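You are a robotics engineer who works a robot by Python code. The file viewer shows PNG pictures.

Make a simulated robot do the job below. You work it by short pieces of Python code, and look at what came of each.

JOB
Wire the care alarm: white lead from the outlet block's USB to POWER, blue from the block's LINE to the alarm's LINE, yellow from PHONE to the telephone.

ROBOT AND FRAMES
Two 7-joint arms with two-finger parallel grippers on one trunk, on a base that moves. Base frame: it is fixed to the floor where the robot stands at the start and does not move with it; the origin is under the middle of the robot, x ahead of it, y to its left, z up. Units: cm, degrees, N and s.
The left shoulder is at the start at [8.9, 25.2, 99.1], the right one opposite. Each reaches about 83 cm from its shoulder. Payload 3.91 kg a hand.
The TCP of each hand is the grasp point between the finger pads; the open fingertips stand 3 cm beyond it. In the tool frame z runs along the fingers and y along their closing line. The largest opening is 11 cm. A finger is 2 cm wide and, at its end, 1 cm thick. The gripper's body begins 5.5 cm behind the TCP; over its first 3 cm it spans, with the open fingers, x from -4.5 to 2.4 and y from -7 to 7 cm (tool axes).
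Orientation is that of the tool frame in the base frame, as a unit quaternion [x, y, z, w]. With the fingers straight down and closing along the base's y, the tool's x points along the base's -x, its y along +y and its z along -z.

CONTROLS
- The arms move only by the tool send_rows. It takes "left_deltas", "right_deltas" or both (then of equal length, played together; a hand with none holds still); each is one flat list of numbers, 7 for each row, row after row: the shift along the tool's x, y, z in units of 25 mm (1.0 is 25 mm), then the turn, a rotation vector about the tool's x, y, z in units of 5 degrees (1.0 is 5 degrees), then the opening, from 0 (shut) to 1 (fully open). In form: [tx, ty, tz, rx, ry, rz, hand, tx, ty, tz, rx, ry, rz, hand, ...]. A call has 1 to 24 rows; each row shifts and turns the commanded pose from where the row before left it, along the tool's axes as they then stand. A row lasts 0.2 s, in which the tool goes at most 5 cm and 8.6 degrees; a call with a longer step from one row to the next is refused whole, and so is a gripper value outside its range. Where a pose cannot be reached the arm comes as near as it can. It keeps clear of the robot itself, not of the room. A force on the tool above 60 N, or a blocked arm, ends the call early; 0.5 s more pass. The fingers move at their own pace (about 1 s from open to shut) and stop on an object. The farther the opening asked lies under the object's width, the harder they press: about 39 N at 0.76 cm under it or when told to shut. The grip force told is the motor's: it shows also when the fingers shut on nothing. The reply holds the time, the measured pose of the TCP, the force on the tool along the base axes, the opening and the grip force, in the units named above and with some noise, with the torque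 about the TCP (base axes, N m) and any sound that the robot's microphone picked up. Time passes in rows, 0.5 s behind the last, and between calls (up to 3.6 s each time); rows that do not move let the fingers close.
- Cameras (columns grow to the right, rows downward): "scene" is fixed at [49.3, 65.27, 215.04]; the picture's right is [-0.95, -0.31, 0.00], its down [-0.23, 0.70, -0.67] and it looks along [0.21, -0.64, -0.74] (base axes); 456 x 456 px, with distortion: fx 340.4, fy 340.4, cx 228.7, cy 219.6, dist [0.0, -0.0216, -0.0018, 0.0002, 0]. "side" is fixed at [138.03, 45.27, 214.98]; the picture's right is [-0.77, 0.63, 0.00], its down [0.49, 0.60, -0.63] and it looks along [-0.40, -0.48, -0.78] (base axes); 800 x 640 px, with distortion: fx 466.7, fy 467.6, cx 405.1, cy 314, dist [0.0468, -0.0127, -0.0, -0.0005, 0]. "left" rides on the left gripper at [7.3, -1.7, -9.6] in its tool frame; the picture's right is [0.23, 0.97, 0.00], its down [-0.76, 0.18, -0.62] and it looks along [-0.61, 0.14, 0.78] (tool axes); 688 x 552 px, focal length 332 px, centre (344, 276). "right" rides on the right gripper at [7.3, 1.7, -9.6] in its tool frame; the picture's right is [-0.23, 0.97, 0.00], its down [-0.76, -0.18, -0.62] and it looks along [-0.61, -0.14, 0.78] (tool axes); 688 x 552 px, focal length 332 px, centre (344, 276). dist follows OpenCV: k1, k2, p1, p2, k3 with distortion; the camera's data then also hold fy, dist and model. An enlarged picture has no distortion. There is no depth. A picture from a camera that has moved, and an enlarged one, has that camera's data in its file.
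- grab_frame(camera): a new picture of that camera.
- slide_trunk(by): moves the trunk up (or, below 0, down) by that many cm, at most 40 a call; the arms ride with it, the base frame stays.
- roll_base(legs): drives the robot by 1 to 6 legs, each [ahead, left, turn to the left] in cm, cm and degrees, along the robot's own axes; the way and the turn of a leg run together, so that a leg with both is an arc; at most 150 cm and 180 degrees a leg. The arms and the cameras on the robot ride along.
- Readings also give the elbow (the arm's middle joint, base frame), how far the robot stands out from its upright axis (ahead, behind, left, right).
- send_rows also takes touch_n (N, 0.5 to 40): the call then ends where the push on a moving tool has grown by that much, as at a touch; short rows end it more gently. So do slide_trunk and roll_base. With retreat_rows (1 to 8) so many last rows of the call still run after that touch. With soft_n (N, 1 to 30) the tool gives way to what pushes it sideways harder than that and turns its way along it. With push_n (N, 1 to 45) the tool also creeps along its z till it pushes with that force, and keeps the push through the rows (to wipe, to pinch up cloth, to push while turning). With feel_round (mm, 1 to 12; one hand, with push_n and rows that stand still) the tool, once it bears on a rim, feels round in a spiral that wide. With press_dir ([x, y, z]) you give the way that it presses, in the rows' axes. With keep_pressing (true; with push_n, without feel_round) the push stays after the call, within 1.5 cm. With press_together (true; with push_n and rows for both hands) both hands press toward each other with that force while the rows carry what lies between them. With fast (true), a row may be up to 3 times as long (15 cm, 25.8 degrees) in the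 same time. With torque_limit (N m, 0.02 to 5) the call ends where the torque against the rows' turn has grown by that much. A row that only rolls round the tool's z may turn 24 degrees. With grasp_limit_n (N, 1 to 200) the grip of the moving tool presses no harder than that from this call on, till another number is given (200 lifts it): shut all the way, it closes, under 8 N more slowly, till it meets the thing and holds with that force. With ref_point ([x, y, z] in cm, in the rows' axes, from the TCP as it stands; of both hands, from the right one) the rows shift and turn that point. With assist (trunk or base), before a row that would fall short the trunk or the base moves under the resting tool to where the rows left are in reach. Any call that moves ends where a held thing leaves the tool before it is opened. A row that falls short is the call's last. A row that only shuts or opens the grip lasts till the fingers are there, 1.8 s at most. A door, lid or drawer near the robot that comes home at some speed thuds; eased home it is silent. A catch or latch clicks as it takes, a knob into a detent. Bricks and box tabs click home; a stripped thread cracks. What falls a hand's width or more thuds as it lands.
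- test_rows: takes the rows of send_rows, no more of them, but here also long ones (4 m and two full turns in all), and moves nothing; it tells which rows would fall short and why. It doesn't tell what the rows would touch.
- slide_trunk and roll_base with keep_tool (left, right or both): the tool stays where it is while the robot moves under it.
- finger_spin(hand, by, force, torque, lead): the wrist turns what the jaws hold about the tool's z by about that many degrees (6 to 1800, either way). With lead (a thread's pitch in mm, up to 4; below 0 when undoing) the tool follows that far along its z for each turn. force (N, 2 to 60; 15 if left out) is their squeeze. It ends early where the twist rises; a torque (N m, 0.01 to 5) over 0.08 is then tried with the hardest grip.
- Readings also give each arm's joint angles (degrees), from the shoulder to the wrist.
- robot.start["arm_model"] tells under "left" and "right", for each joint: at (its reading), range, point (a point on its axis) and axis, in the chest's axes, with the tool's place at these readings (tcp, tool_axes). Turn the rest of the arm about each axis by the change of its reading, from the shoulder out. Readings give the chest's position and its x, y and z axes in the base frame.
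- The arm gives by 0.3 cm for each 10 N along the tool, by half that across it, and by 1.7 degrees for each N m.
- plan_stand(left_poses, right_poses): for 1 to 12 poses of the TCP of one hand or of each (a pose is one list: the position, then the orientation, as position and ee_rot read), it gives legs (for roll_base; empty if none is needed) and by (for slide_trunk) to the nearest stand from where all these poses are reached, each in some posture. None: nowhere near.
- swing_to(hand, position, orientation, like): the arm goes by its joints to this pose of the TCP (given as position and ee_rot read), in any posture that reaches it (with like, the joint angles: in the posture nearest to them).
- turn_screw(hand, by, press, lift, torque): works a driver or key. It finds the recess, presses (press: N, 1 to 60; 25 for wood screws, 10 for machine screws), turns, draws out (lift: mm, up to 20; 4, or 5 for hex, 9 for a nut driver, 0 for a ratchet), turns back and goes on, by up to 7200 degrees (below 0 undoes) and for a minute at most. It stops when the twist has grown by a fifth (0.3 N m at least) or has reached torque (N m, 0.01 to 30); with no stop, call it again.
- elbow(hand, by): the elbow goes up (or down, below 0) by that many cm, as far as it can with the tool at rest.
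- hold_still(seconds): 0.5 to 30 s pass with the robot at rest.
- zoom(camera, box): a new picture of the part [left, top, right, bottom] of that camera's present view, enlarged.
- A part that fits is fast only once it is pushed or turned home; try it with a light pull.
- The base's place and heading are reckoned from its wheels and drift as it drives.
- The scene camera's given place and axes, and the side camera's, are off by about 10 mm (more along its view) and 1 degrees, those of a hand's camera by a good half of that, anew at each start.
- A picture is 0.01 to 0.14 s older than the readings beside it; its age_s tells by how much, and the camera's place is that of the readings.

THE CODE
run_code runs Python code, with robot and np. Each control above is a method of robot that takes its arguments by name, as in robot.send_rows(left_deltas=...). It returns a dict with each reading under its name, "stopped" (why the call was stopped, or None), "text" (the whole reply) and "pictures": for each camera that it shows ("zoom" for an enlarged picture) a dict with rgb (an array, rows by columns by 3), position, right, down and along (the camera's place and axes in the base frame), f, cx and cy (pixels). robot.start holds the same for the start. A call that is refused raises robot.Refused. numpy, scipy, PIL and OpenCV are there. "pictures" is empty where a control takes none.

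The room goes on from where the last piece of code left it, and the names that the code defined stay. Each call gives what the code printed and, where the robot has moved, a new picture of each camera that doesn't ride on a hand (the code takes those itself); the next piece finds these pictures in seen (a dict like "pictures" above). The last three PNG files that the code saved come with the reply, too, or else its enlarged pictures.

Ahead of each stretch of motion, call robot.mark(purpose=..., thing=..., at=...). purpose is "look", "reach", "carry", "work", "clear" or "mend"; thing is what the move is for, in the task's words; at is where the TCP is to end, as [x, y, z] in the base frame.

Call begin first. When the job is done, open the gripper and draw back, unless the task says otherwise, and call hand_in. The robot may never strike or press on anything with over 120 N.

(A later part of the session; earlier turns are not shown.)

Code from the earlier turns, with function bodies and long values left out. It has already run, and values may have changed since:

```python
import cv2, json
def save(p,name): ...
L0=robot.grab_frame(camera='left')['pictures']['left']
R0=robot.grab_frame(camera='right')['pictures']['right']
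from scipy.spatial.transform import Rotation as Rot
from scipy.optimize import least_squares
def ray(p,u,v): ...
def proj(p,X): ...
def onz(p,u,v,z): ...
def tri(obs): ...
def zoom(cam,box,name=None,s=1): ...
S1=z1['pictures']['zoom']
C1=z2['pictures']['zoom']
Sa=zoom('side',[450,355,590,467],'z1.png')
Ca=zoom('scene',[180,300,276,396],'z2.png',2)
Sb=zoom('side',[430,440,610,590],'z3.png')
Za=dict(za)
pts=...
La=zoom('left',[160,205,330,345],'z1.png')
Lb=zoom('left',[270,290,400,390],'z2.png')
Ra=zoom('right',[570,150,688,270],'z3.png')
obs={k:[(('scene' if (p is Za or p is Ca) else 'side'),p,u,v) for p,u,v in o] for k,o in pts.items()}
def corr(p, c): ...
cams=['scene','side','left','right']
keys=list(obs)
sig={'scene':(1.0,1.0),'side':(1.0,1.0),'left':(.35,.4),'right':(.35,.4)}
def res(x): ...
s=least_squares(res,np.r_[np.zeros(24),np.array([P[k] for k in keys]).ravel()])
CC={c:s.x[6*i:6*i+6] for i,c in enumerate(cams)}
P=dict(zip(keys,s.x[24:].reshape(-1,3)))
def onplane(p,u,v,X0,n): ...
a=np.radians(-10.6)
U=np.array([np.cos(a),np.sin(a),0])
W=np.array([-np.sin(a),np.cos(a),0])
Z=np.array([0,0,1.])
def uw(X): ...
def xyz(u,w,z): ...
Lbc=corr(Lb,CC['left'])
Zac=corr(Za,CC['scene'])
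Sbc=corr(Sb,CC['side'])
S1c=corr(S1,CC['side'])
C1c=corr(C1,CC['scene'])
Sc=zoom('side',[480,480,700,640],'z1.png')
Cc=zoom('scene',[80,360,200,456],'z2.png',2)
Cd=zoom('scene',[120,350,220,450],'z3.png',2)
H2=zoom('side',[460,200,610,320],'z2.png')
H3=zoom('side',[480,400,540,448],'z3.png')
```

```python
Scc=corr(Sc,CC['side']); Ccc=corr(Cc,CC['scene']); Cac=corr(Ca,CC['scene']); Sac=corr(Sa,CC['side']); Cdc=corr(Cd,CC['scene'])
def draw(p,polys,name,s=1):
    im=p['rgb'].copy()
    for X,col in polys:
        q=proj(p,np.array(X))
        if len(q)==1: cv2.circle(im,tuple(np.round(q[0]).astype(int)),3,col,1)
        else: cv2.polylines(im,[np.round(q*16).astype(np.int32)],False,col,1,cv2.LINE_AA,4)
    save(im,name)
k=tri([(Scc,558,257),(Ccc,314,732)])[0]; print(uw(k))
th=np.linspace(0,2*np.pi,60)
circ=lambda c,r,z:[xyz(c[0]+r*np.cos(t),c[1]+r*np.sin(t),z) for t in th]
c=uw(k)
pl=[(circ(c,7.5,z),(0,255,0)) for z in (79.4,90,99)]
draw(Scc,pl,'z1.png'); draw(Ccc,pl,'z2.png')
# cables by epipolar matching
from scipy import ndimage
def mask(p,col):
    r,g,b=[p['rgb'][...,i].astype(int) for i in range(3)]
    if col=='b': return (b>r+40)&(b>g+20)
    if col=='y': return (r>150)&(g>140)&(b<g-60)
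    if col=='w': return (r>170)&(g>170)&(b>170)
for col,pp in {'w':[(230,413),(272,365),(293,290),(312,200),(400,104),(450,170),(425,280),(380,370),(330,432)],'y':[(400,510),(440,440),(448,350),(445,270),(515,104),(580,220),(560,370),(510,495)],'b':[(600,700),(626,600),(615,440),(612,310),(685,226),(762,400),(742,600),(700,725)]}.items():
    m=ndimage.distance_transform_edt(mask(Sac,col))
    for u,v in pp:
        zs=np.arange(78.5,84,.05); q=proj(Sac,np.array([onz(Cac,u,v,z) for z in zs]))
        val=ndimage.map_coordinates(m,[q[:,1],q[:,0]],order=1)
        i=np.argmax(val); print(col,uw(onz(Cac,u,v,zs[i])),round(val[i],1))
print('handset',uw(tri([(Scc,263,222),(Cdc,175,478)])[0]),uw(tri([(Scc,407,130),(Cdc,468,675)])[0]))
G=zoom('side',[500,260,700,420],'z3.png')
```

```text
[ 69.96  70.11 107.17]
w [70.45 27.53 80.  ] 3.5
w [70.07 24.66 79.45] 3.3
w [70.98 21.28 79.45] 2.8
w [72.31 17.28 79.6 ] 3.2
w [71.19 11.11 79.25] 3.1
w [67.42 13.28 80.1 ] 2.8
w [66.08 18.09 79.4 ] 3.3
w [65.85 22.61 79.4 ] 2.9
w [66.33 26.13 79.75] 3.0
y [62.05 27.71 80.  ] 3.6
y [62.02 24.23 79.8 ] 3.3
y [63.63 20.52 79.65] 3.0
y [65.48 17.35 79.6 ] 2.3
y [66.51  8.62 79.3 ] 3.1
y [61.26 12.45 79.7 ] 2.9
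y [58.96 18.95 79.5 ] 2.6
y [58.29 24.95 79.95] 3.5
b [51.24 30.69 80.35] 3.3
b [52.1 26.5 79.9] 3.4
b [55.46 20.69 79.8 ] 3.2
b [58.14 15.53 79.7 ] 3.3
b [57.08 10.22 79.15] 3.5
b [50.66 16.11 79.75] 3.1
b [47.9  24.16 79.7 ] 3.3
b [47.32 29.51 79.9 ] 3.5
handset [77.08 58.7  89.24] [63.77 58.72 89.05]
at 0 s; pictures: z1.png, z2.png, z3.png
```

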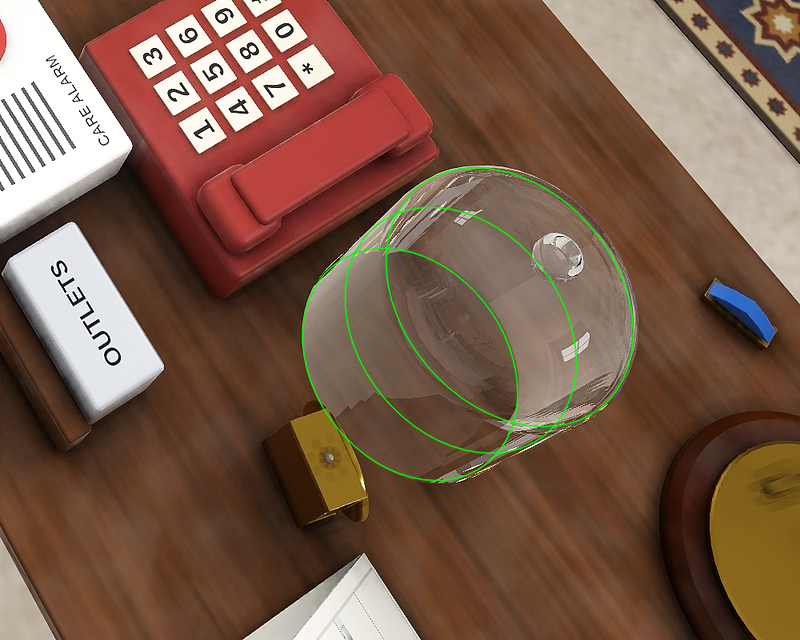

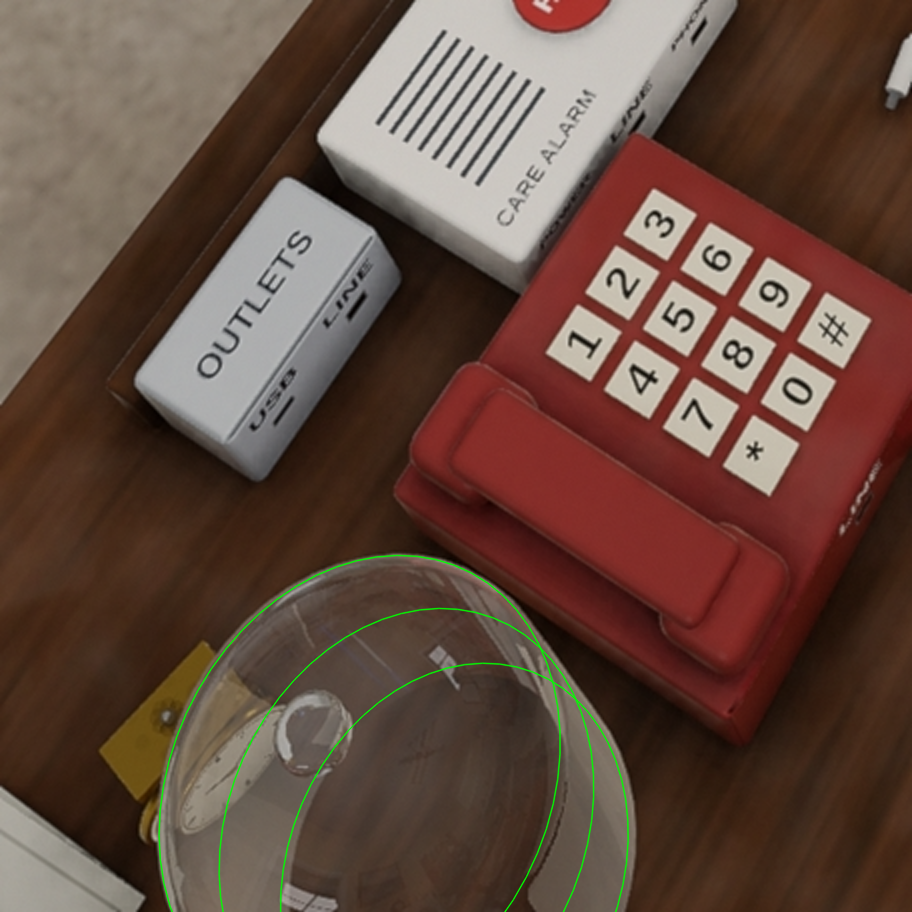

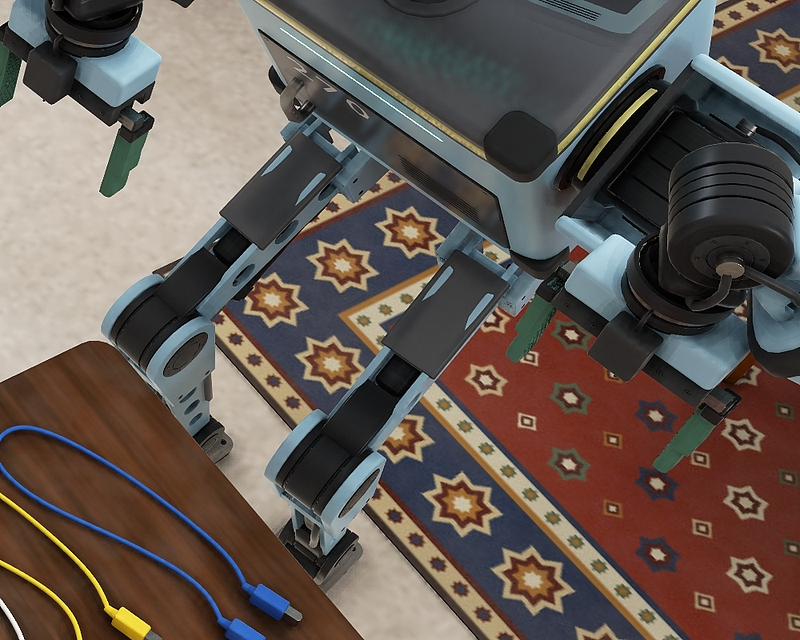

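```python
E1=zoom('side',[640,512,800,640],'z1.png')
E2=zoom('left',[500,180,688,450],'z2.png')
def Rtool(yaw,pitch=0,roll=0):
    # yaw: heading of the hand's forward (-tool x) in base; pitch>0: fingers point forward; roll about forward axis
    R0=Rot.from_quat([0,1,0,0])
    return Rot.from_euler('z',yaw,degrees=True)*Rot.from_euler('x',roll,degrees=True)*Rot.from_euler('y',-pitch,degrees=True)*R0
def pose(u,w,z,yaw,pitch=0,roll=0): return list(xyz(u,w,z))+list(Rtool(yaw-10.6,pitch,roll).as_quat())
poses=[pose(86.5,59.9,84.6,0),pose(79,35.3,84.6,0),pose(47.2,33.3,82.4,110),pose(67,30,82.4,100),pose(47,50,84.6,0),pose(82,52,85,0)]
r=robot.plan_stand(right_poses=poses); print(r['text'])
r=robot.plan_stand(right_poses=[poses[0],poses[1],poses[3],poses[5]]); print(r['text'])
Gc=corr(G,CC['side'])
for n,u,v in [('knee',320,450),('chest corner',520,145)]:
    print(n,[onz(Gc,u,v,z) for z in (40,50,60,100,110,120)])
K=zoom('scene',[300,200,456,456],'z3.png',2)
```

```text
legs: [[22.5, 22.5, 0.0], [0.0, 0.0, 90.0]]
by: -20.0
legs: [[37.5, 52.5, 0.0]]
by: 0.0
knee [array([ 8.05,  9.29, 40.  ]), array([15.42, 11.35, 50.  ]), array([22.8 , 13.42, 60.  ]), array([ 52.29,  21.68, 100.  ]), array([ 59.67,  23.75, 110.  ]), array([ 67.04,  25.81, 120.  ])]
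chest corner [array([-47.82,  -3.39,  40.  ]), array([-37.28,  -0.6 ,  50.  ]), array([-26.73,   2.18,  60.  ]), array([ 15.44,  13.32, 100.  ]), array([ 25.99,  16.11, 110.  ]), array([ 36.53,  18.89, 120.  ])]
at 0 s; pictures: scene, side, z1.png, z2.png, z3.png
```

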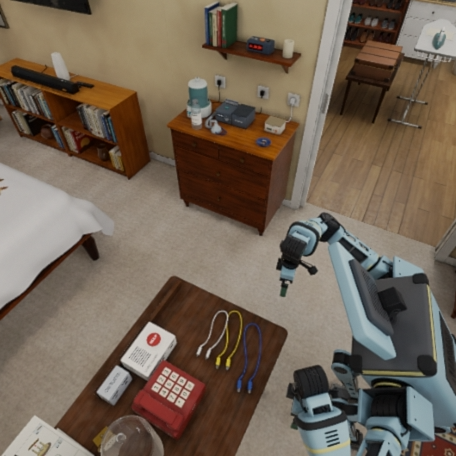

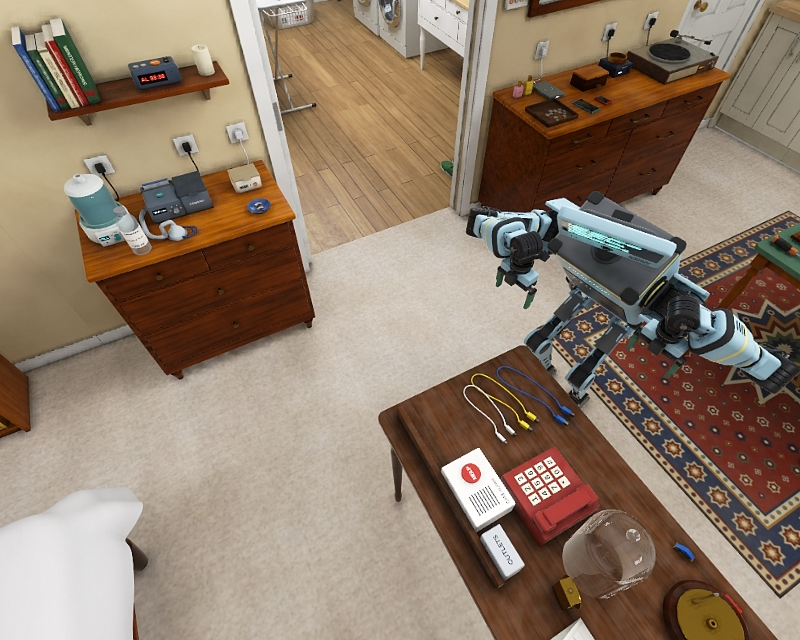

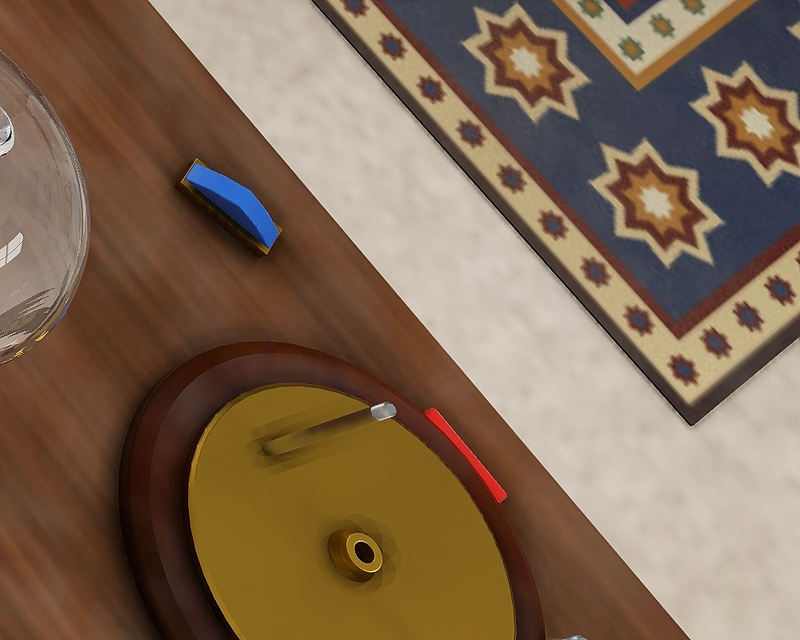

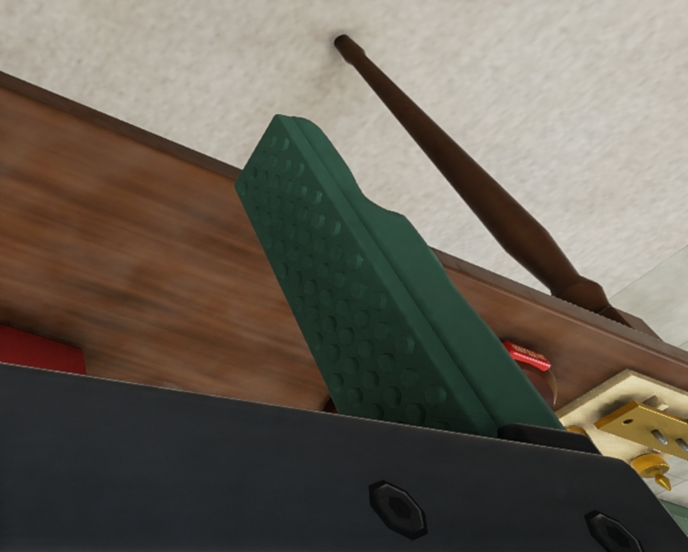

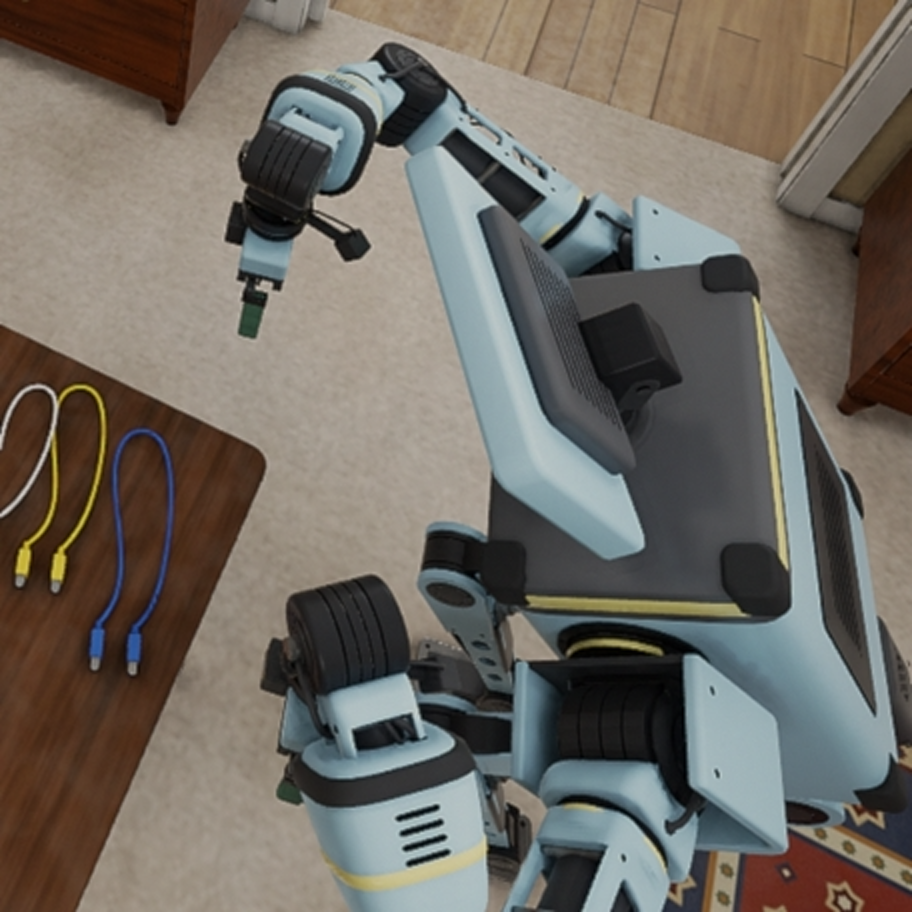

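```python
Kc=corr(K,CC['scene']); H2c=corr(H2,CC['side'])
print('L chest corner',tri([(Gc,520,145),(Kc,503,570)]))
print('R knee',tri([(Gc,150,320),(Kc,455,552)]))
print('head R end',tri([(H2c,545,38),(Kc,420,150)]))
print('table leg foot',uw(onz(corr(E2,CC['left']),341,40,0)), 'other',uw(onz(corr(L0,CC['left']),234,61,0)))
AM=robot.start['arm_model']
def fk(side,q,chp,cha):
    m=AM[side]; R=np.eye(3); t=np.zeros(3); pts_=[]
    for i in range(7):
        p=np.array(m['point'][i]); ax=np.array(m['axis'][i]); ax=ax/np.linalg.norm(ax)
        pts_.append(R@p+t)
        Ri=Rot.from_rotvec(ax*np.radians(q[i]-m['at'][i])).as_matrix()
        t=R@(p-Ri@p)+t; R=R@Ri
    tcp=R@np.array(m['tcp'])+t; Rt=R@np.array(m['tool_axes']).T
    C=np.array(cha).T
    return C@tcp+chp, C@Rt, (C@np.array(pts_).T).T+chp
st=robot.start
print(fk('right',st['right_joint angles'],np.array(st['chest position']),st['chest axes']))
def chest_at(u,w,head):
    Rz=Rot.from_euler('z',head-10.6,degrees=True)
    return xyz(u,w,0)+Rz.apply([7.52,0.3,100.3]), Rz.apply(np.array(st['chest axes']))
def ik(side,ps,chp,cha,q0):
    rg=np.array(AM[side]['range']); Rd=Rot.from_quat(ps[3:])
    def f(q):
        p,R,_=fk(side,q,chp,cha)
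        return np.r_[(p-ps[:3]),np.degrees((Rot.from_matrix(R)*Rd.inv()).as_rotvec())*.3,(q-q0)*0.002]
    s=least_squares(f,np.clip(q0,rg[:,0]+1,rg[:,1]-1),bounds=(rg[:,0],rg[:,1]))
    return s.x,np.linalg.norm(s.fun[:6]),fk(side,s.x,chp,cha)[2]
q0=np.array(st['right_joint angles'])
for stand in [(20,68,0),(22,70,0),(20,60,0),(22,62,10),(18,74,-10)]:
    print(stand); chp,cha=chest_at(*stand)
    for ps in poses:
        q,e,J=ik('right',np.array(ps),chp,cha,q0); print('  ',uw(ps[:3]),np.round(q),round(e,2),'elbow',uw(J[3]))
```

```text
L chest corner (array([ 21.75,  15.15, 105.85]), [0.19543747898524916, 0.19543747898523692])
R knee (array([ 13.33, -12.46,  45.61]), [0.18864652199738915, 0.18864652199736665])
head R end (array([ 37.77,  -7.74, 133.69]), [0.5438806545132364, 0.5438806545132396])
table leg foot [ 48.65 117.1    0.  ] other [47.86 10.62  0.  ]
(array([ 49.05,  -9.15, 105.44]), array([[-1., -0.,  0.],
       [-0.,  1., -0.],
       [-0., -0., -1.]]), array([[  8.99, -18.19,  99.12],
       [  8.99, -25.19,  99.12],
       [ 17.77, -28.85, 102.16],
       [ 38.92, -34.74, 110.49],
       [ 43.94, -27.34, 115.55],
       [ 49.04,  -9.13, 124.44],
       [ 49.04,  -9.14, 118.94]]))
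(20, 68, 0)
   [86.5 59.9 84.6] [129.   9. -86.  53.  90. -95.  44.] 0.0 elbow [ 62.41  40.78 100.98]
   [79.  35.3 84.6] [127.  50. -83.  87.  90. -97.  37.] 0.0 elbow [52.78 19.5  99.62]
   [47.2 33.3 82.4] [135.  95. -92. 144. 102. -96. -60.] 3.32 elbow [29.3   9.69 99.02]
   [67.  30.  82.4] [124.  73. -84. 114.  91. -94. -59.] 0.0 elbow [41.89 12.22 99.04]
   [47.  50.  84.6] [139.  46. -92. 144. 111. -90.  98.] 4.07 elbow [ 53.86  21.34 104.71]
   [82. 52. 85.] [128.  27. -84.  77.  90. -97.  50.] 0.0 elbow [ 60.09  30.58 100.31]
(22, 70, 0)
   [86.5 59.9 84.6] [128.  16. -86.  64.  90. -96.  48.] 0.0 elbow [ 63.95  39.03 100.66]
   [79.  35.3 84.6] [126.  55. -82.  91.  90. -98.  36.] 0.0 elbow [52.73 19.61 99.53]
   [47.2 33.3 82.4] [139. 103. -96. 144. 103. -98. -67.] 3.74 elbow [26.89 11.98 97.86]
   [67.  30.  82.4] [125.  78. -85. 116.  92. -94. -61.] 0.0 elbow [41.19 13.24 99.22]
   [47.  50.  84.6] [ 154.   48. -108.  144.  117.  -82.   89.] 5.83 elbow [ 53.14  22.3  109.7 ]
   [82. 52. 85.] [127.  32. -83.  84.  90. -97.  52.] 0.0 elbow [ 60.86  29.87 100.02]
(20, 60, 0)
   [86.5 59.9 84.6] [130.  -6. -88.  37.  91. -94.  42.] 0.0 elbow [ 61.86  41.43 101.37]
   [79.  35.3 84.6] [126.  42. -83.  88.  90. -97.  47.] 0.0 elbow [55.95 15.17 99.61]
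   [47.2 33.3 82.4] [123.  72. -82. 144. 106. -96. -37.] 4.96 elbow [42.23  4.36 98.9 ]
   [67.  30.  82.4] [123.  63. -82. 118.  91. -95. -45.] 0.0 elbow [46.87  6.79 98.57]
   [47.  50.  84.6] [130.  27. -82. 144. 103. -94. 118.] 1.3 elbow [ 60.07  22.71 101.55]
   [82. 52. 85.] [129.  16. -85.  71.  90. -96.  55.] 0.0 elbow [ 61.91  28.8  100.69]
(22, 62, 10)
   [86.5 59.9 84.6] [128.  22. -85.  72.  90. -96.  60.] 0.0 elbow [ 68.47  35.06 100.35]
   [79.  35.3 84.6] [126.  64. -82. 104.  92. -98.  50.] 0.0 elbow [57.22 13.83 99.45]
   [47.2 33.3 82.4] [ 142.  103. -100.  144.  112. -100.  -56.] 8.38 elbow [37.08  5.74 97.46]
   [67.  30.  82.4] [128.  86. -87. 129.  93. -93. -47.] 0.0 elbow [46.06  7.43 99.4 ]
   [47.  50.  84.6] [ 161.   30. -111.  144.  123.  -71.  109.] 6.24 elbow [ 62.65  29.2  115.62]
   [82. 52. 85.] [127.  38. -82.  92.  91. -98.  64.] 0.0 elbow [66.04 25.93 99.72]
(18, 74, -10)
   [86.5 59.9 84.6] [130. -15. -89.  11.  91. -93.  16.] 0.56 elbow [ 55.44  53.98 101.44]
   [79.  35.3 84.6] [128.  32. -85.  62.  89. -96.  20.] 0.0 elbow [ 49.25  27.69 100.46]
   [47.2 33.3 82.4] [127.  85. -86. 138.  94. -93. -67.] 0.0 elbow [22.83 14.48 99.43]
   [67.  30.  82.4] [124.  57. -84.  95.  89. -95. -72.] 0.0 elbow [38.5  18.47 98.82]
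   [47.  50.  84.6] [125.  51. -78. 144. 100. -98.  84.] 0.52 elbow [41.35 20.19 99.3 ]
   [82. 52. 85.] [129.  12. -86.  54.  90. -95.  32.] 0.0 elbow [ 54.57  38.15 101.12]
at 0 s; pictures: none, as the robot has not moved
```

```python
E1c=corr(E1,CC['side'])
for zb in (82,84):
    B=onz(E1c,268,450,zb); zs=np.arange(zb,115,.1)
    d=[np.linalg.norm(proj(E1c,[B[0],B[1],z])-[383,410]) for z in zs]; print(uw(B),zs[np.argmin(d)],min(d))
Lac=corr(La,CC['left']); Rac=corr(Ra,CC['right']); H3c=corr(H3,CC['side'])
def boxc(c,R,h): 
    s=np.array([[i,j,k] for i in(-1,1) for j in(-1,1) for k in(-1,1)])*np.array(h)
    return c+s@R.T
def boxe(c,R,h):
    V=boxc(c,R,h); return [[V[i],V[j]] for i in range(8) for j in range(i) if bin(i^j).count('1')==1]
def plug_edges(c,yaw,dims,col=(255,0,255),roll=0,pitch=0):
    # c body centre; dims: body (L,y,z), tip (L,y,z)
    R=Rot.from_euler('ZYX',[yaw,pitch,roll],degrees=True).as_matrix()
    b,t=np.array(dims[0])/2,np.array(dims[1])/2
    return [(e,col) for e in boxe(c,R,b)+boxe(c+R[:,0]*(b[0]+t[0]),R,t)]
def up(p,box,s):
    q=dict(p); x0,y0,x1,y1=box
    q['rgb']=cv2.resize(p['rgb'][y0:y1,x0:x1],None,fx=s,fy=s,interpolation=cv2.INTER_CUBIC)
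    q['f']=p['f']*s; q['cx']=(p['cx']-x0+.5)*s-.5; q['cy']=(p['cy']-y0+.5)*s-.5
    return q
d=P['y2 tip']-P['y2 boot']; yaw=np.degrees(np.arctan2(d[1],d[0])); d[2]=0; d/=np.linalg.norm(d)
c=P['y2 boot']+d*2.3
pl=plug_edges(c,yaw,((2.6,1.2,1.6),(1.4,.8,1.2)))
draw(up(Rac,(220,70,520,240),3),pl,'z1.png'); draw(up(Lac,(100,240,300,360),4),pl,'z2.png'); draw(up(H3c,(570,130,800,330),4),pl,'z3.png')
```

```text
[55.04 87.63 82.  ] 92.89999999999938 1.2513530747852222
[56.12 87.38 84.  ] 94.79999999999939 1.2404505831383104
at 0 s; pictures: z1.png, z2.png, z3.png
```

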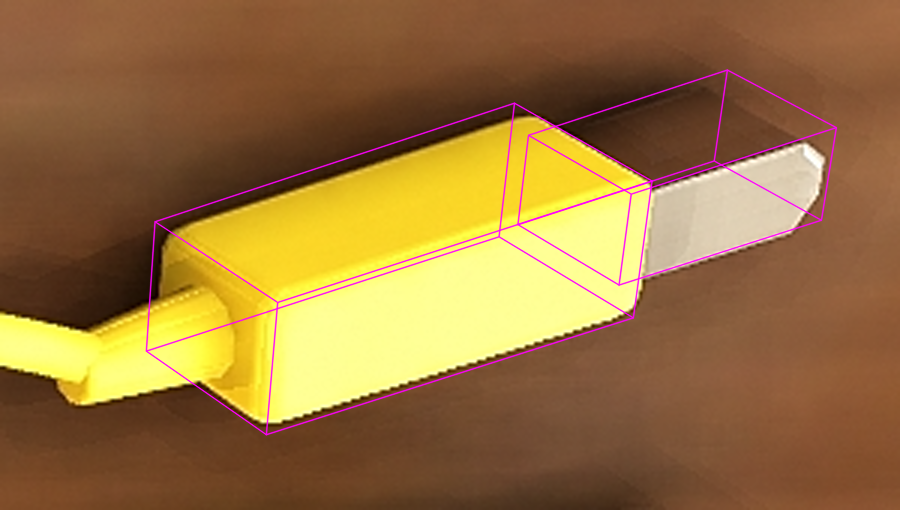

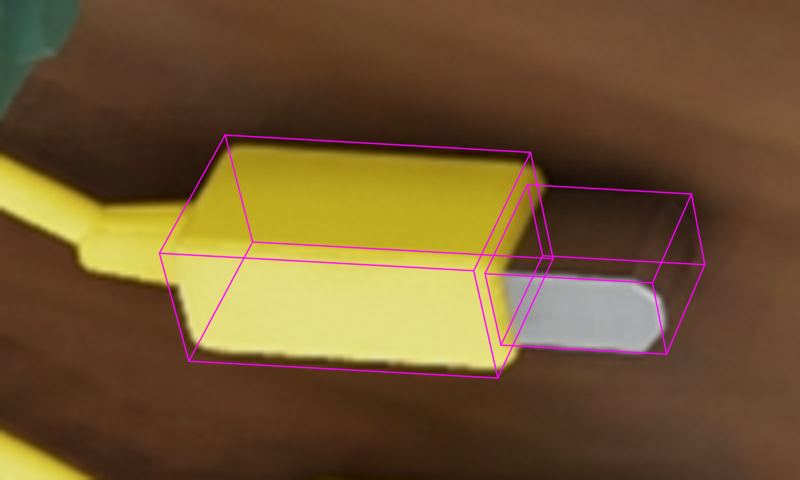

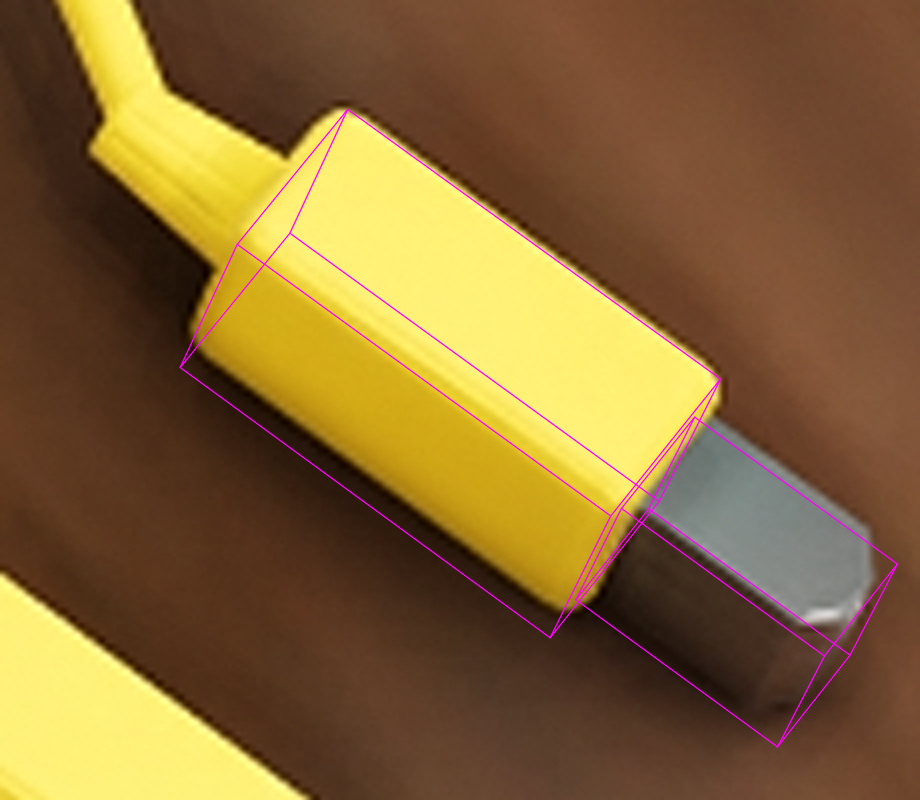

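```python
from scipy.spatial.transform import Slerp
S={'r':None}
def upd(r):
    S['r']=r; return r
def cur(side='right'):
    r=S['r']; return np.array(r[side+'_position'],float), Rot.from_quat(r[side+'_ee_rot'])
def ypr(R):
    e=(R*Rot.from_quat([0,1,0,0]).inv()).as_euler('ZXY',degrees=True); return np.array([e[0]+10.6,-e[2],e[1]])
def rep(r=None,side='right'):
    r=r or S['r']; p=np.array(r[side+'_position']); R=Rot.from_quat(r[side+'_ee_rot'])
    print('t',r['time'],'stop',r['stopped'],'| uwz',uw(p),'ypr',ypr(R),'F',uw(r[side+'_contact_force']),'T',uw(r[side+'_ft_torque']),'open',r[side+'_opening'],'grip',r[side+'_gripper_force'],'elbow',uw(r[side+'_elbow']),'q',r[side+'_joint angles'])
    std=('time','left_','right_','trunk travel','robot x','stands out','chest ')
    ex=[l for l in r['text'].split('\n') if not l.startswith(std)]
    if ex: print('   >>',ex)
tgt=xyz(23,60,0); D=tgt[:2]-np.array([-0.14,-0.31]); thh=np.radians(-10.6)
al=Rot.from_euler('z',-thh/2).apply([D[0],D[1],0])[:2]/(np.sin(thh/2)/(thh/2))
print(tgt,al)
robot.mark(purpose='reach',thing='telephone',at=[float(v) for v in xyz(72,51,105.4)])
r=upd(robot.roll_base(legs=[[float(al[0]),float(al[1]),-10.6]])); print(r['text']); rep()
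R1=robot.grab_frame(camera='right')['pictures']['right']; save(R1,'r.png')
L1=robot.grab_frame(camera='left')['pictures']['left']; save(L1,'l.png')
```

```text
[33.64 54.75  0.  ] [28.6  58.02]
time: 5.3
left_position: [77.68, 78.15, 105.33]
left_ee_rot: [0.098, 0.995, -0.001, 0.0]
left_contact_force: [-0.2, -0.6, 0.4]
left_ft_torque: [-0.02, 0.03, 0.01]
left_opening: 11.0
left_gripper_force: 0.1
left_joint angles: [166.2, 65.8, -88.1, 117.0, 124.4, -115.2, 59.4]
left_elbow: [66.73, 103.08, 109.69]
right_position: [81.06, 35.4, 105.49]
right_ee_rot: [0.098, 0.995, -0.001, 0.001]
right_contact_force: [-0.4, -0.3, -0.1]
right_ft_torque: [-0.03, 0.03, -0.01]
right_opening: 10.99
right_gripper_force: 0.1
right_joint angles: [145.3, 21.5, -71.2, 88.6, 108.9, -115.2, 74.3]
right_elbow: [65.8, 12.38, 110.72]
trunk travel left (down, up): [-25.0, 26.4]
robot x, y, heading: [34.6, 53.78, -11.3]
stands out: [53.6, 32.1, 61.2, 42.1]
chest position: [41.9, 52.52, 100.31]
chest axes: [[0.7909, -0.1583, -0.5911], [0.1958, 0.9806, -0.0007], [0.5797, -0.1152, 0.8066]]
t 5.3 stop None | uwz [ 73.16  49.71 105.49] ypr [-0.65  0.13 -0.1 ] F [-0.34 -0.37 -0.1 ] T [-0.04  0.02 -0.01] open 10.99 grip 0.1 elbow [ 62.4   24.27 110.72] q [145.3, 21.5, -71.2, 88.6, 108.9, -115.2, 74.3]
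at 5 s; pictures: scene, side, r.png, l.png
```

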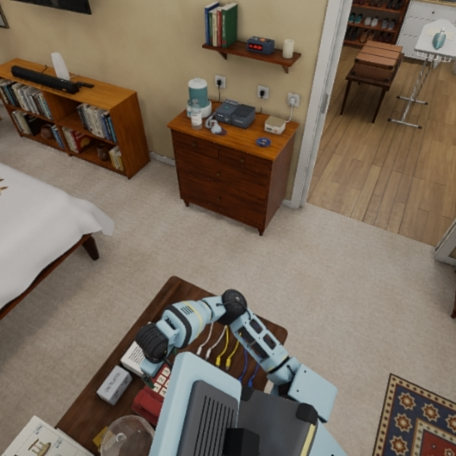

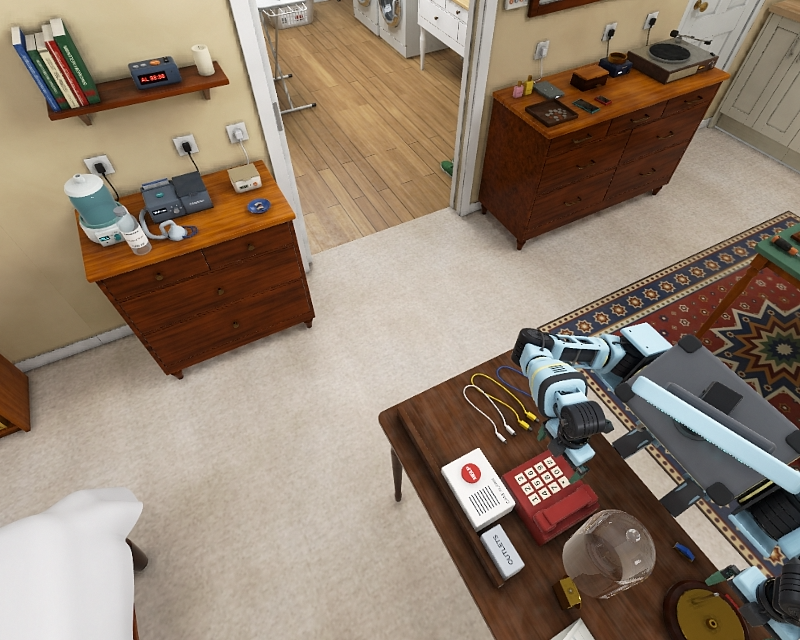

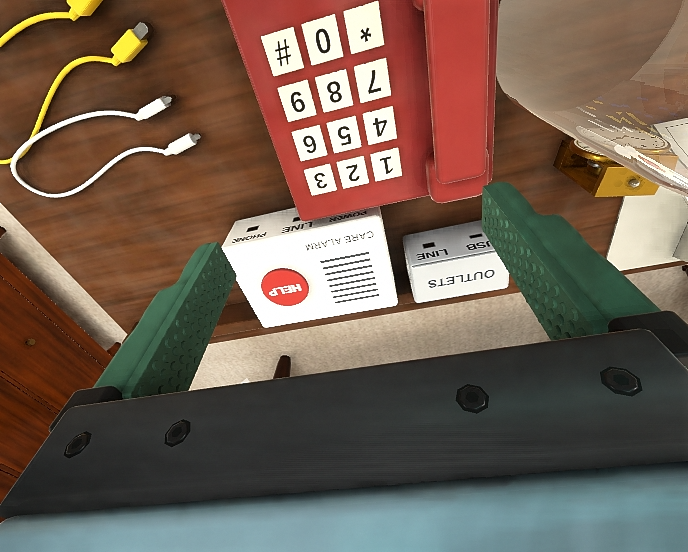

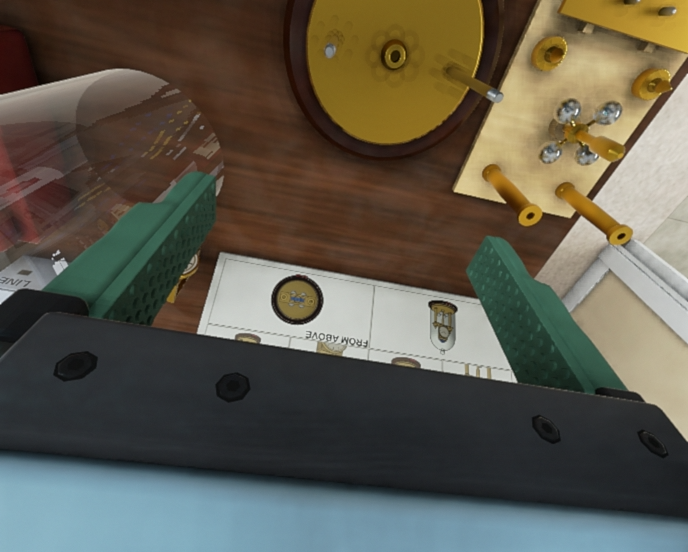

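```python
R1z=zoom('right',[210,130,530,340],'z1.png')
R1w=zoom('right',[100,0,240,170],'z2.png')
pl=[([P[k]],(0,255,0)) for k in keys]
draw(R1z,pl,'z1.png'); draw(R1w,pl,'z2.png')
for k in keys: print(k,proj(R1z,P[k]),proj(R1w,P[k]))
```

```text
alarm back right(-y) top [ 86.2  461.88] [ 604.08 1043.88]
alarm front -y top [-21.64 292.7 ] [441.2  788.36]
alarm front +y top [329.79 209.57] [971.97 662.81]
alarm back +y top [374.75 408.5 ] [1039.86  963.26]
help [127.55 376.73] [666.52 915.27]
block back -y [416.18 405.12] [1102.43  958.15]
block front -y [404.27 331.29] [1084.46  846.64]
block front +y [625.27 287.98] [1418.22  781.23]
block back +y [617.12 369.01] [1405.92  903.62]
phone back -y top [159.11 224.15] [714.19 684.83]
key3 [199.04 133.74] [774.49 548.29]
key1 [346.69  98.25] [997.49 494.7 ]
key* [ 287.74 -221.23] [908.46  12.19]
phone front -y top [ -55.66 -316.16] [ 389.83 -131.18]
w1 tip [-73.34  33.8 ] [363.13 397.36]
w1 boot [-146.07   75.41] [253.27 460.19]
w2 tip [-142.51  -53.14] [258.66 266.05]
w2 boot [-215.49   -6.6 ] [148.44 336.33]
y1 tip [-206.64 -221.61] [161.8   11.61]
y1 boot [-273.51 -133.7 ] [ 60.81 144.38]
y2 tip [-311.66 -346.21] [   3.19 -176.56]
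y2 boot [-374.67 -240.63] [-91.97 -17.12]
b1 tip [-367.9  -790.28] [ -81.74 -847.24]
b1 boot [-436.27 -610.34] [-185.   -575.49]
b2 tip [ -544.68 -1039.37] [ -348.73 -1223.43]
b2 boot [-599.61 -808.69] [-431.69 -875.04]
at 5 s; pictures: z1.png, z2.png
```

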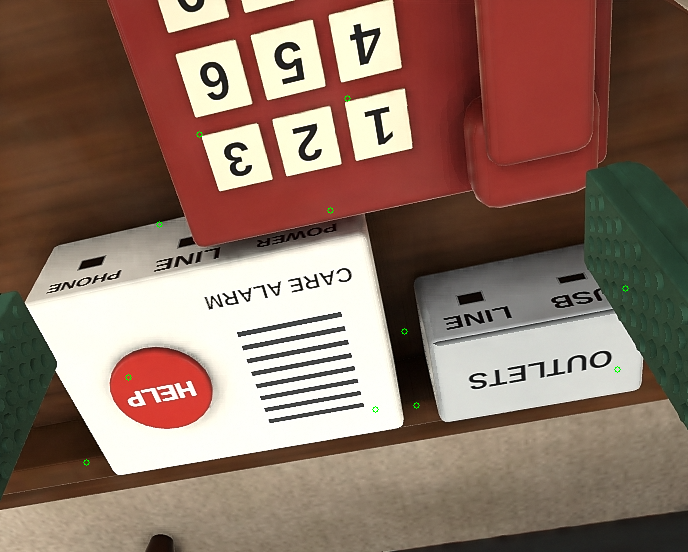

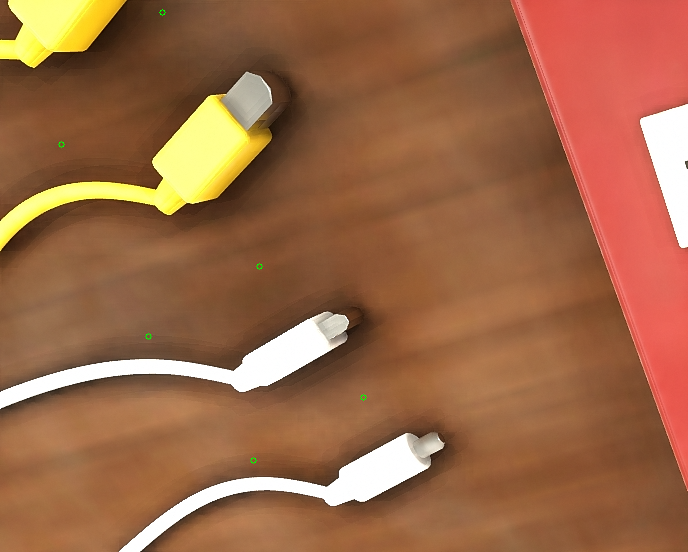

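```python
new={'key3':(R1z,237.5,157),'key1':(R1z,380,124),'help':(R1z,161,389),'alarm back right(-y) top':(R1z,119,473),'alarm back +y top':(R1z,403,427),
'block back -y':(R1z,443,420),'block back +y':(R1z,641,388),'block front -y':(R1z,434,344),'phone back -y top':(R1z,198,245),'alarm front -y top':(R1z,27,303),
'w1 tip':(R1w,441,441),'w1 boot':(R1w,330,497),'w2 tip':(R1w,348,323),'w2 boot':(R1w,236,382),'y1 tip':(R1w,265,86),'y1 boot':(R1w,165,205)}
def toolcorr(p,c,Rt):
    # c given in the tool frame
    return corr(p,np.r_[Rt.apply(c[:3]),Rt.apply(c[3:])])
Rt0=Rot.from_quat(st['right_ee_rot']); Rt1=cur()[1]
def drift(X,d):
    return Rot.from_euler('z',d[2]).apply(X-[75,30,0])+[75+d[0],30+d[1],0]
def res2(x):
    C={c:x[6*i:6*i+6] for i,c in enumerate(cams)}; d=x[24:27]; X=x[27:].reshape(-1,3); r=[]
    for c in cams: r+=list(C[c][:3]/sig[c][0])+list(np.degrees(C[c][3:])/sig[c][1])
    for k,Xk in zip(keys,X):
        for c,p,u,v in obs[k]:
            q=toolcorr(p,C[c],Rt0) if c=='right' else corr(p,C[c])
            r+=list((proj(q,Xk)-[u,v])/2.0)
        if k in new:
            p,u,v=new[k]; r+=list((proj(toolcorr(p,C['right'],Rt1),drift(Xk,d))-[u,v])/2.0)
    return np.array(r)
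s=least_squares(res2,np.r_[np.zeros(27),np.array([P[k] for k in keys]).ravel()])
for i,c in enumerate(cams): print(c,s.x[6*i:6*i+3],np.degrees(s.x[6*i+3:6*i+6]))
dA=s.x[24:27]; print(dA[:2],np.degrees(dA[2]),np.sqrt(np.mean(s.fun[24:]**2))*2)
CC={c:s.x[6*i:6*i+6] for i,c in enumerate(cams)}
P0=dict(zip(keys,s.x[27:].reshape(-1,3))); PA={k:drift(v,dA) for k,v in P0.items()}
for k in keys: print(k,uw(PA[k]))
```

```text
scene [-0.5  -0.34 -0.09] [-0.44  0.12 -0.85]
side [0.07 0.32 1.31] [0.42 0.41 0.53]
left [ 0.21 -0.33 -0.39] [0.04 0.03 0.15]
right [ 0.16  0.34 -0.24] [0.3  0.62 0.17]
[1.1  0.99] 0.0939674831449387 1.0765188787579525
alarm back right(-y) top [94.64 33.44 84.68]
alarm front -y top [82.04 33.37 84.55]
alarm front +y top [81.84 51.   84.84]
alarm back +y top [94.78 50.99 84.66]
help [88.25 38.77 85.59]
block back -y [94.57 53.27 85.03]
block front -y [89.   53.33 85.31]
block front +y [88.97 63.98 85.48]
block back +y [94.57 64.   85.13]
phone back -y top [80.58 43.31 85.07]
key3 [76.83 46.45 85.43]
key1 [76.86 52.64 85.47]
key* [66.72 52.74 85.59]
phone front -y top [62.22 43.46 85.5 ]
w1 tip [71.57 34.46 79.13]
w1 boot [72.3  30.11 79.25]
w2 tip [67.75 33.9  79.92]
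w2 boot [68.46 29.39 79.46]
y1 tip [62.28 34.89 79.95]
y1 boot [63.94 30.17 79.34]
y2 tip [58.51 33.56 79.93]
y2 boot [60.21 28.84 79.35]
b1 tip [51.03 38.56 80.09]
b1 boot [52.8  33.96 79.55]
b2 tip [47.31 37.14 80.17]
b2 boot [49.14 32.55 79.66]
at 5 s; pictures: none, as the robot has not moved
```

```python
from scipy.interpolate import PchipInterpolator
def Rw(yaw,pitch=0,roll=0): return Rtool(yaw-10.6,pitch,roll)
OP={'right':1.0,'left':1.0}
def rows_from(poses,side='right',start=None):
    p,R=start or cur(side); out=[]
    for p2,R2,o in poses:
        out+=list(R.inv().apply(p2-p)/2.5)+list(np.degrees((R.inv()*R2).as_rotvec())/5)+[float(np.clip(o,0,1))]
        p,R=p2,R2
    return [float(v) for v in out]
def path(wps,side='right',v=3.0,wv=7.5,n=None,ease=True):
    # wps: [u,w,z,yaw,pitch,roll,open_cm]; smooth path through them, v cm/row and wv deg/row at the most
    p,R=cur(side); y=ypr(R); y[0]+=360*np.round((wps[0][3]-y[0])/360)
    A=np.array([list(uw(p))+list(y)+[OP[side]*11]]+[list(w) for w in wps],float)
    seg=np.maximum(np.maximum(np.linalg.norm(np.diff(A[:,:3],axis=0),axis=1)/v,np.linalg.norm(np.diff(A[:,3:6],axis=0),axis=1)/wv),.3)
    T=np.r_[0,np.cumsum(seg)]; f=PchipInterpolator(T,A)
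    n=n or max(1,int(np.ceil(T[-1]*(1.2 if ease else 1))))
    while True:
        s=np.linspace(0,1,n+1)
        if ease: s=0.65*s+0.35*(3*s**2-2*s**3)
        B=f(s[1:]*T[-1])
        ps=[(xyz(*b[:3]),Rw(*b[3:6]),b[6]/11) for b in B]
        rw=np.array(rows_from(ps,side)).reshape(-1,7)
        if np.linalg.norm(rw[:,:3],axis=1).max()<1.95 and np.linalg.norm(rw[:,3:6],axis=1).max()<1.7: return ps
        n+=1
def send(ps,side='right',quiet=False,**kw):
    r=None
    while ps:
        a,ps=ps[:24],ps[24:]
        r=upd(robot.send_rows(**{side+'_deltas':rows_from(a,side)},**kw)); OP[side]=a[-1][2]
        if not quiet: rep(r,side)
        if r['stopped']: break
    return r
def go(wps,side='right',v=3.0,wv=7.5,n=None,ease=True,**kw): return send(path(wps,side,v,wv,n,ease),side,**kw)
def test(wps,side='right',**k):
    ps=path(wps,side,**k); print(len(ps),robot.test_rows(**{side+'_deltas':rows_from(ps[:24],side)})['text'])
def mark(purpose,thing,u,w,z): robot.mark(purpose=purpose,thing=thing,at=[round(float(v),1) for v in xyz(u,w,z)])
VIEWS=[]
def hz(box=None,name=None,cam='right'):
    p=dict(robot.zoom(camera=cam,box=[int(b) for b in box])['pictures']['zoom'] if box is not None else robot.grab_frame(camera=cam)['pictures'][cam])
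    p['tcp'],p['Rt']=cur(cam)
    if name: save(p,name)
    if box is None and cam=='right': VIEWS.append(p)
    return p
V1=hz()
mark('reach','telephone',83,53.2,85.7)
wp=[[83,53.2,92,0,0,0,0]]
test(wp); go(wp)
V2=hz(name='r.png')
```

```text
7 every row is in reach
t 7.1 stop None | uwz [82.78 53.08 91.85] ypr [-0.31 -0.    0.  ] F [-0.39 -0.07 -0.6 ] T [ 0.03 -0.06  0.01] open 0.04 grip 29.1 elbow [ 65.37  28.07 105.57] q [137.8, 14.4, -86.7, 74.2, 99.2, -98.8, 60.3]
   >> ["right joints allow a turn about the tool's z of: [110.0, -230.0]"]
at 7 s; pictures: scene, side, r.png
```

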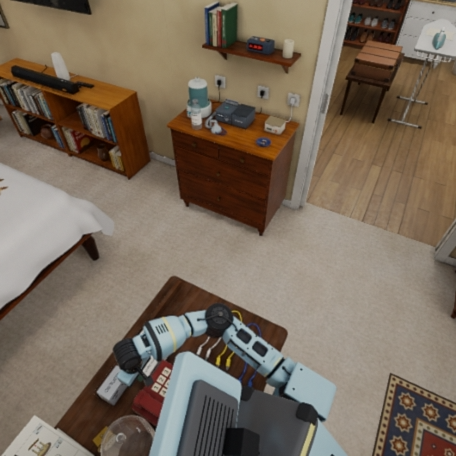

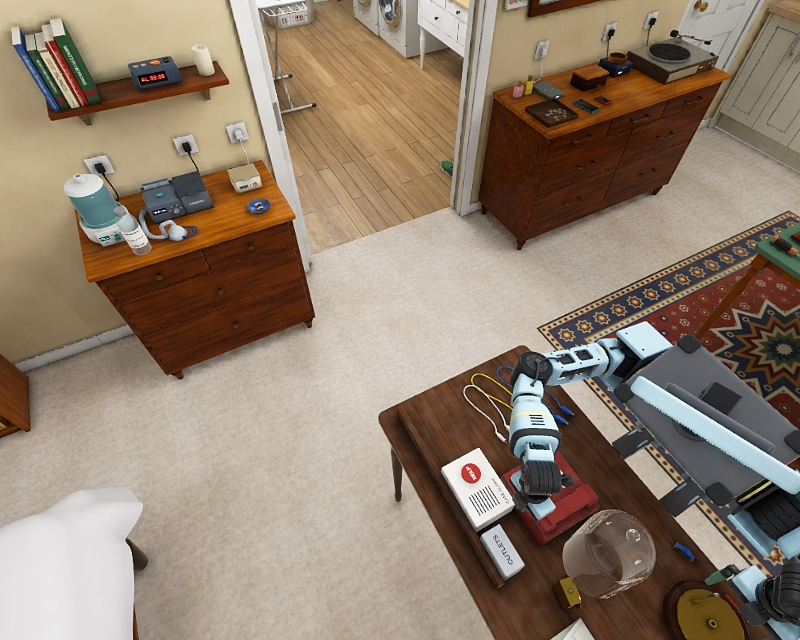

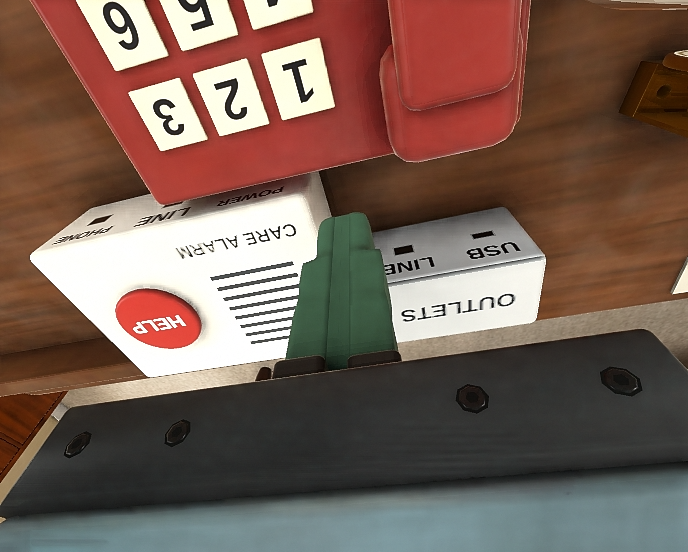

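```python
g=robot.grab_frame(camera='right'); print([k for k in g]); print(g['text'])
V2a=hz([90,0,350,208],'z1.png'); V2b=hz([290,180,410,276],'z2.png'); V2c=hz([370,180,560,332],'z3.png')
print(V2['position'],V2a['position'],V2['tcp']+V2['Rt'].apply([7.3,1.7,-9.6]))
print(Rt0.inv().apply(R0['position']-np.array(st['right_position'])),[Rt0.inv().apply(R0[k]).round(4).tolist() for k in('right','down','along')])
```

```text
['stopped', 'text', 'taken', 'pictures']
taken
[ 84.26  39.75 101.49] [ 84.26  39.75 101.49] [ 84.28  40.   101.45]
[ 7.28  1.74 -9.54] [[-0.2273, 0.9738, -0.001], [-0.7622, -0.1784, -0.6221], [-0.606, -0.1406, 0.7829]]
at 7 s; pictures: z1.png, z2.png, z3.png
```

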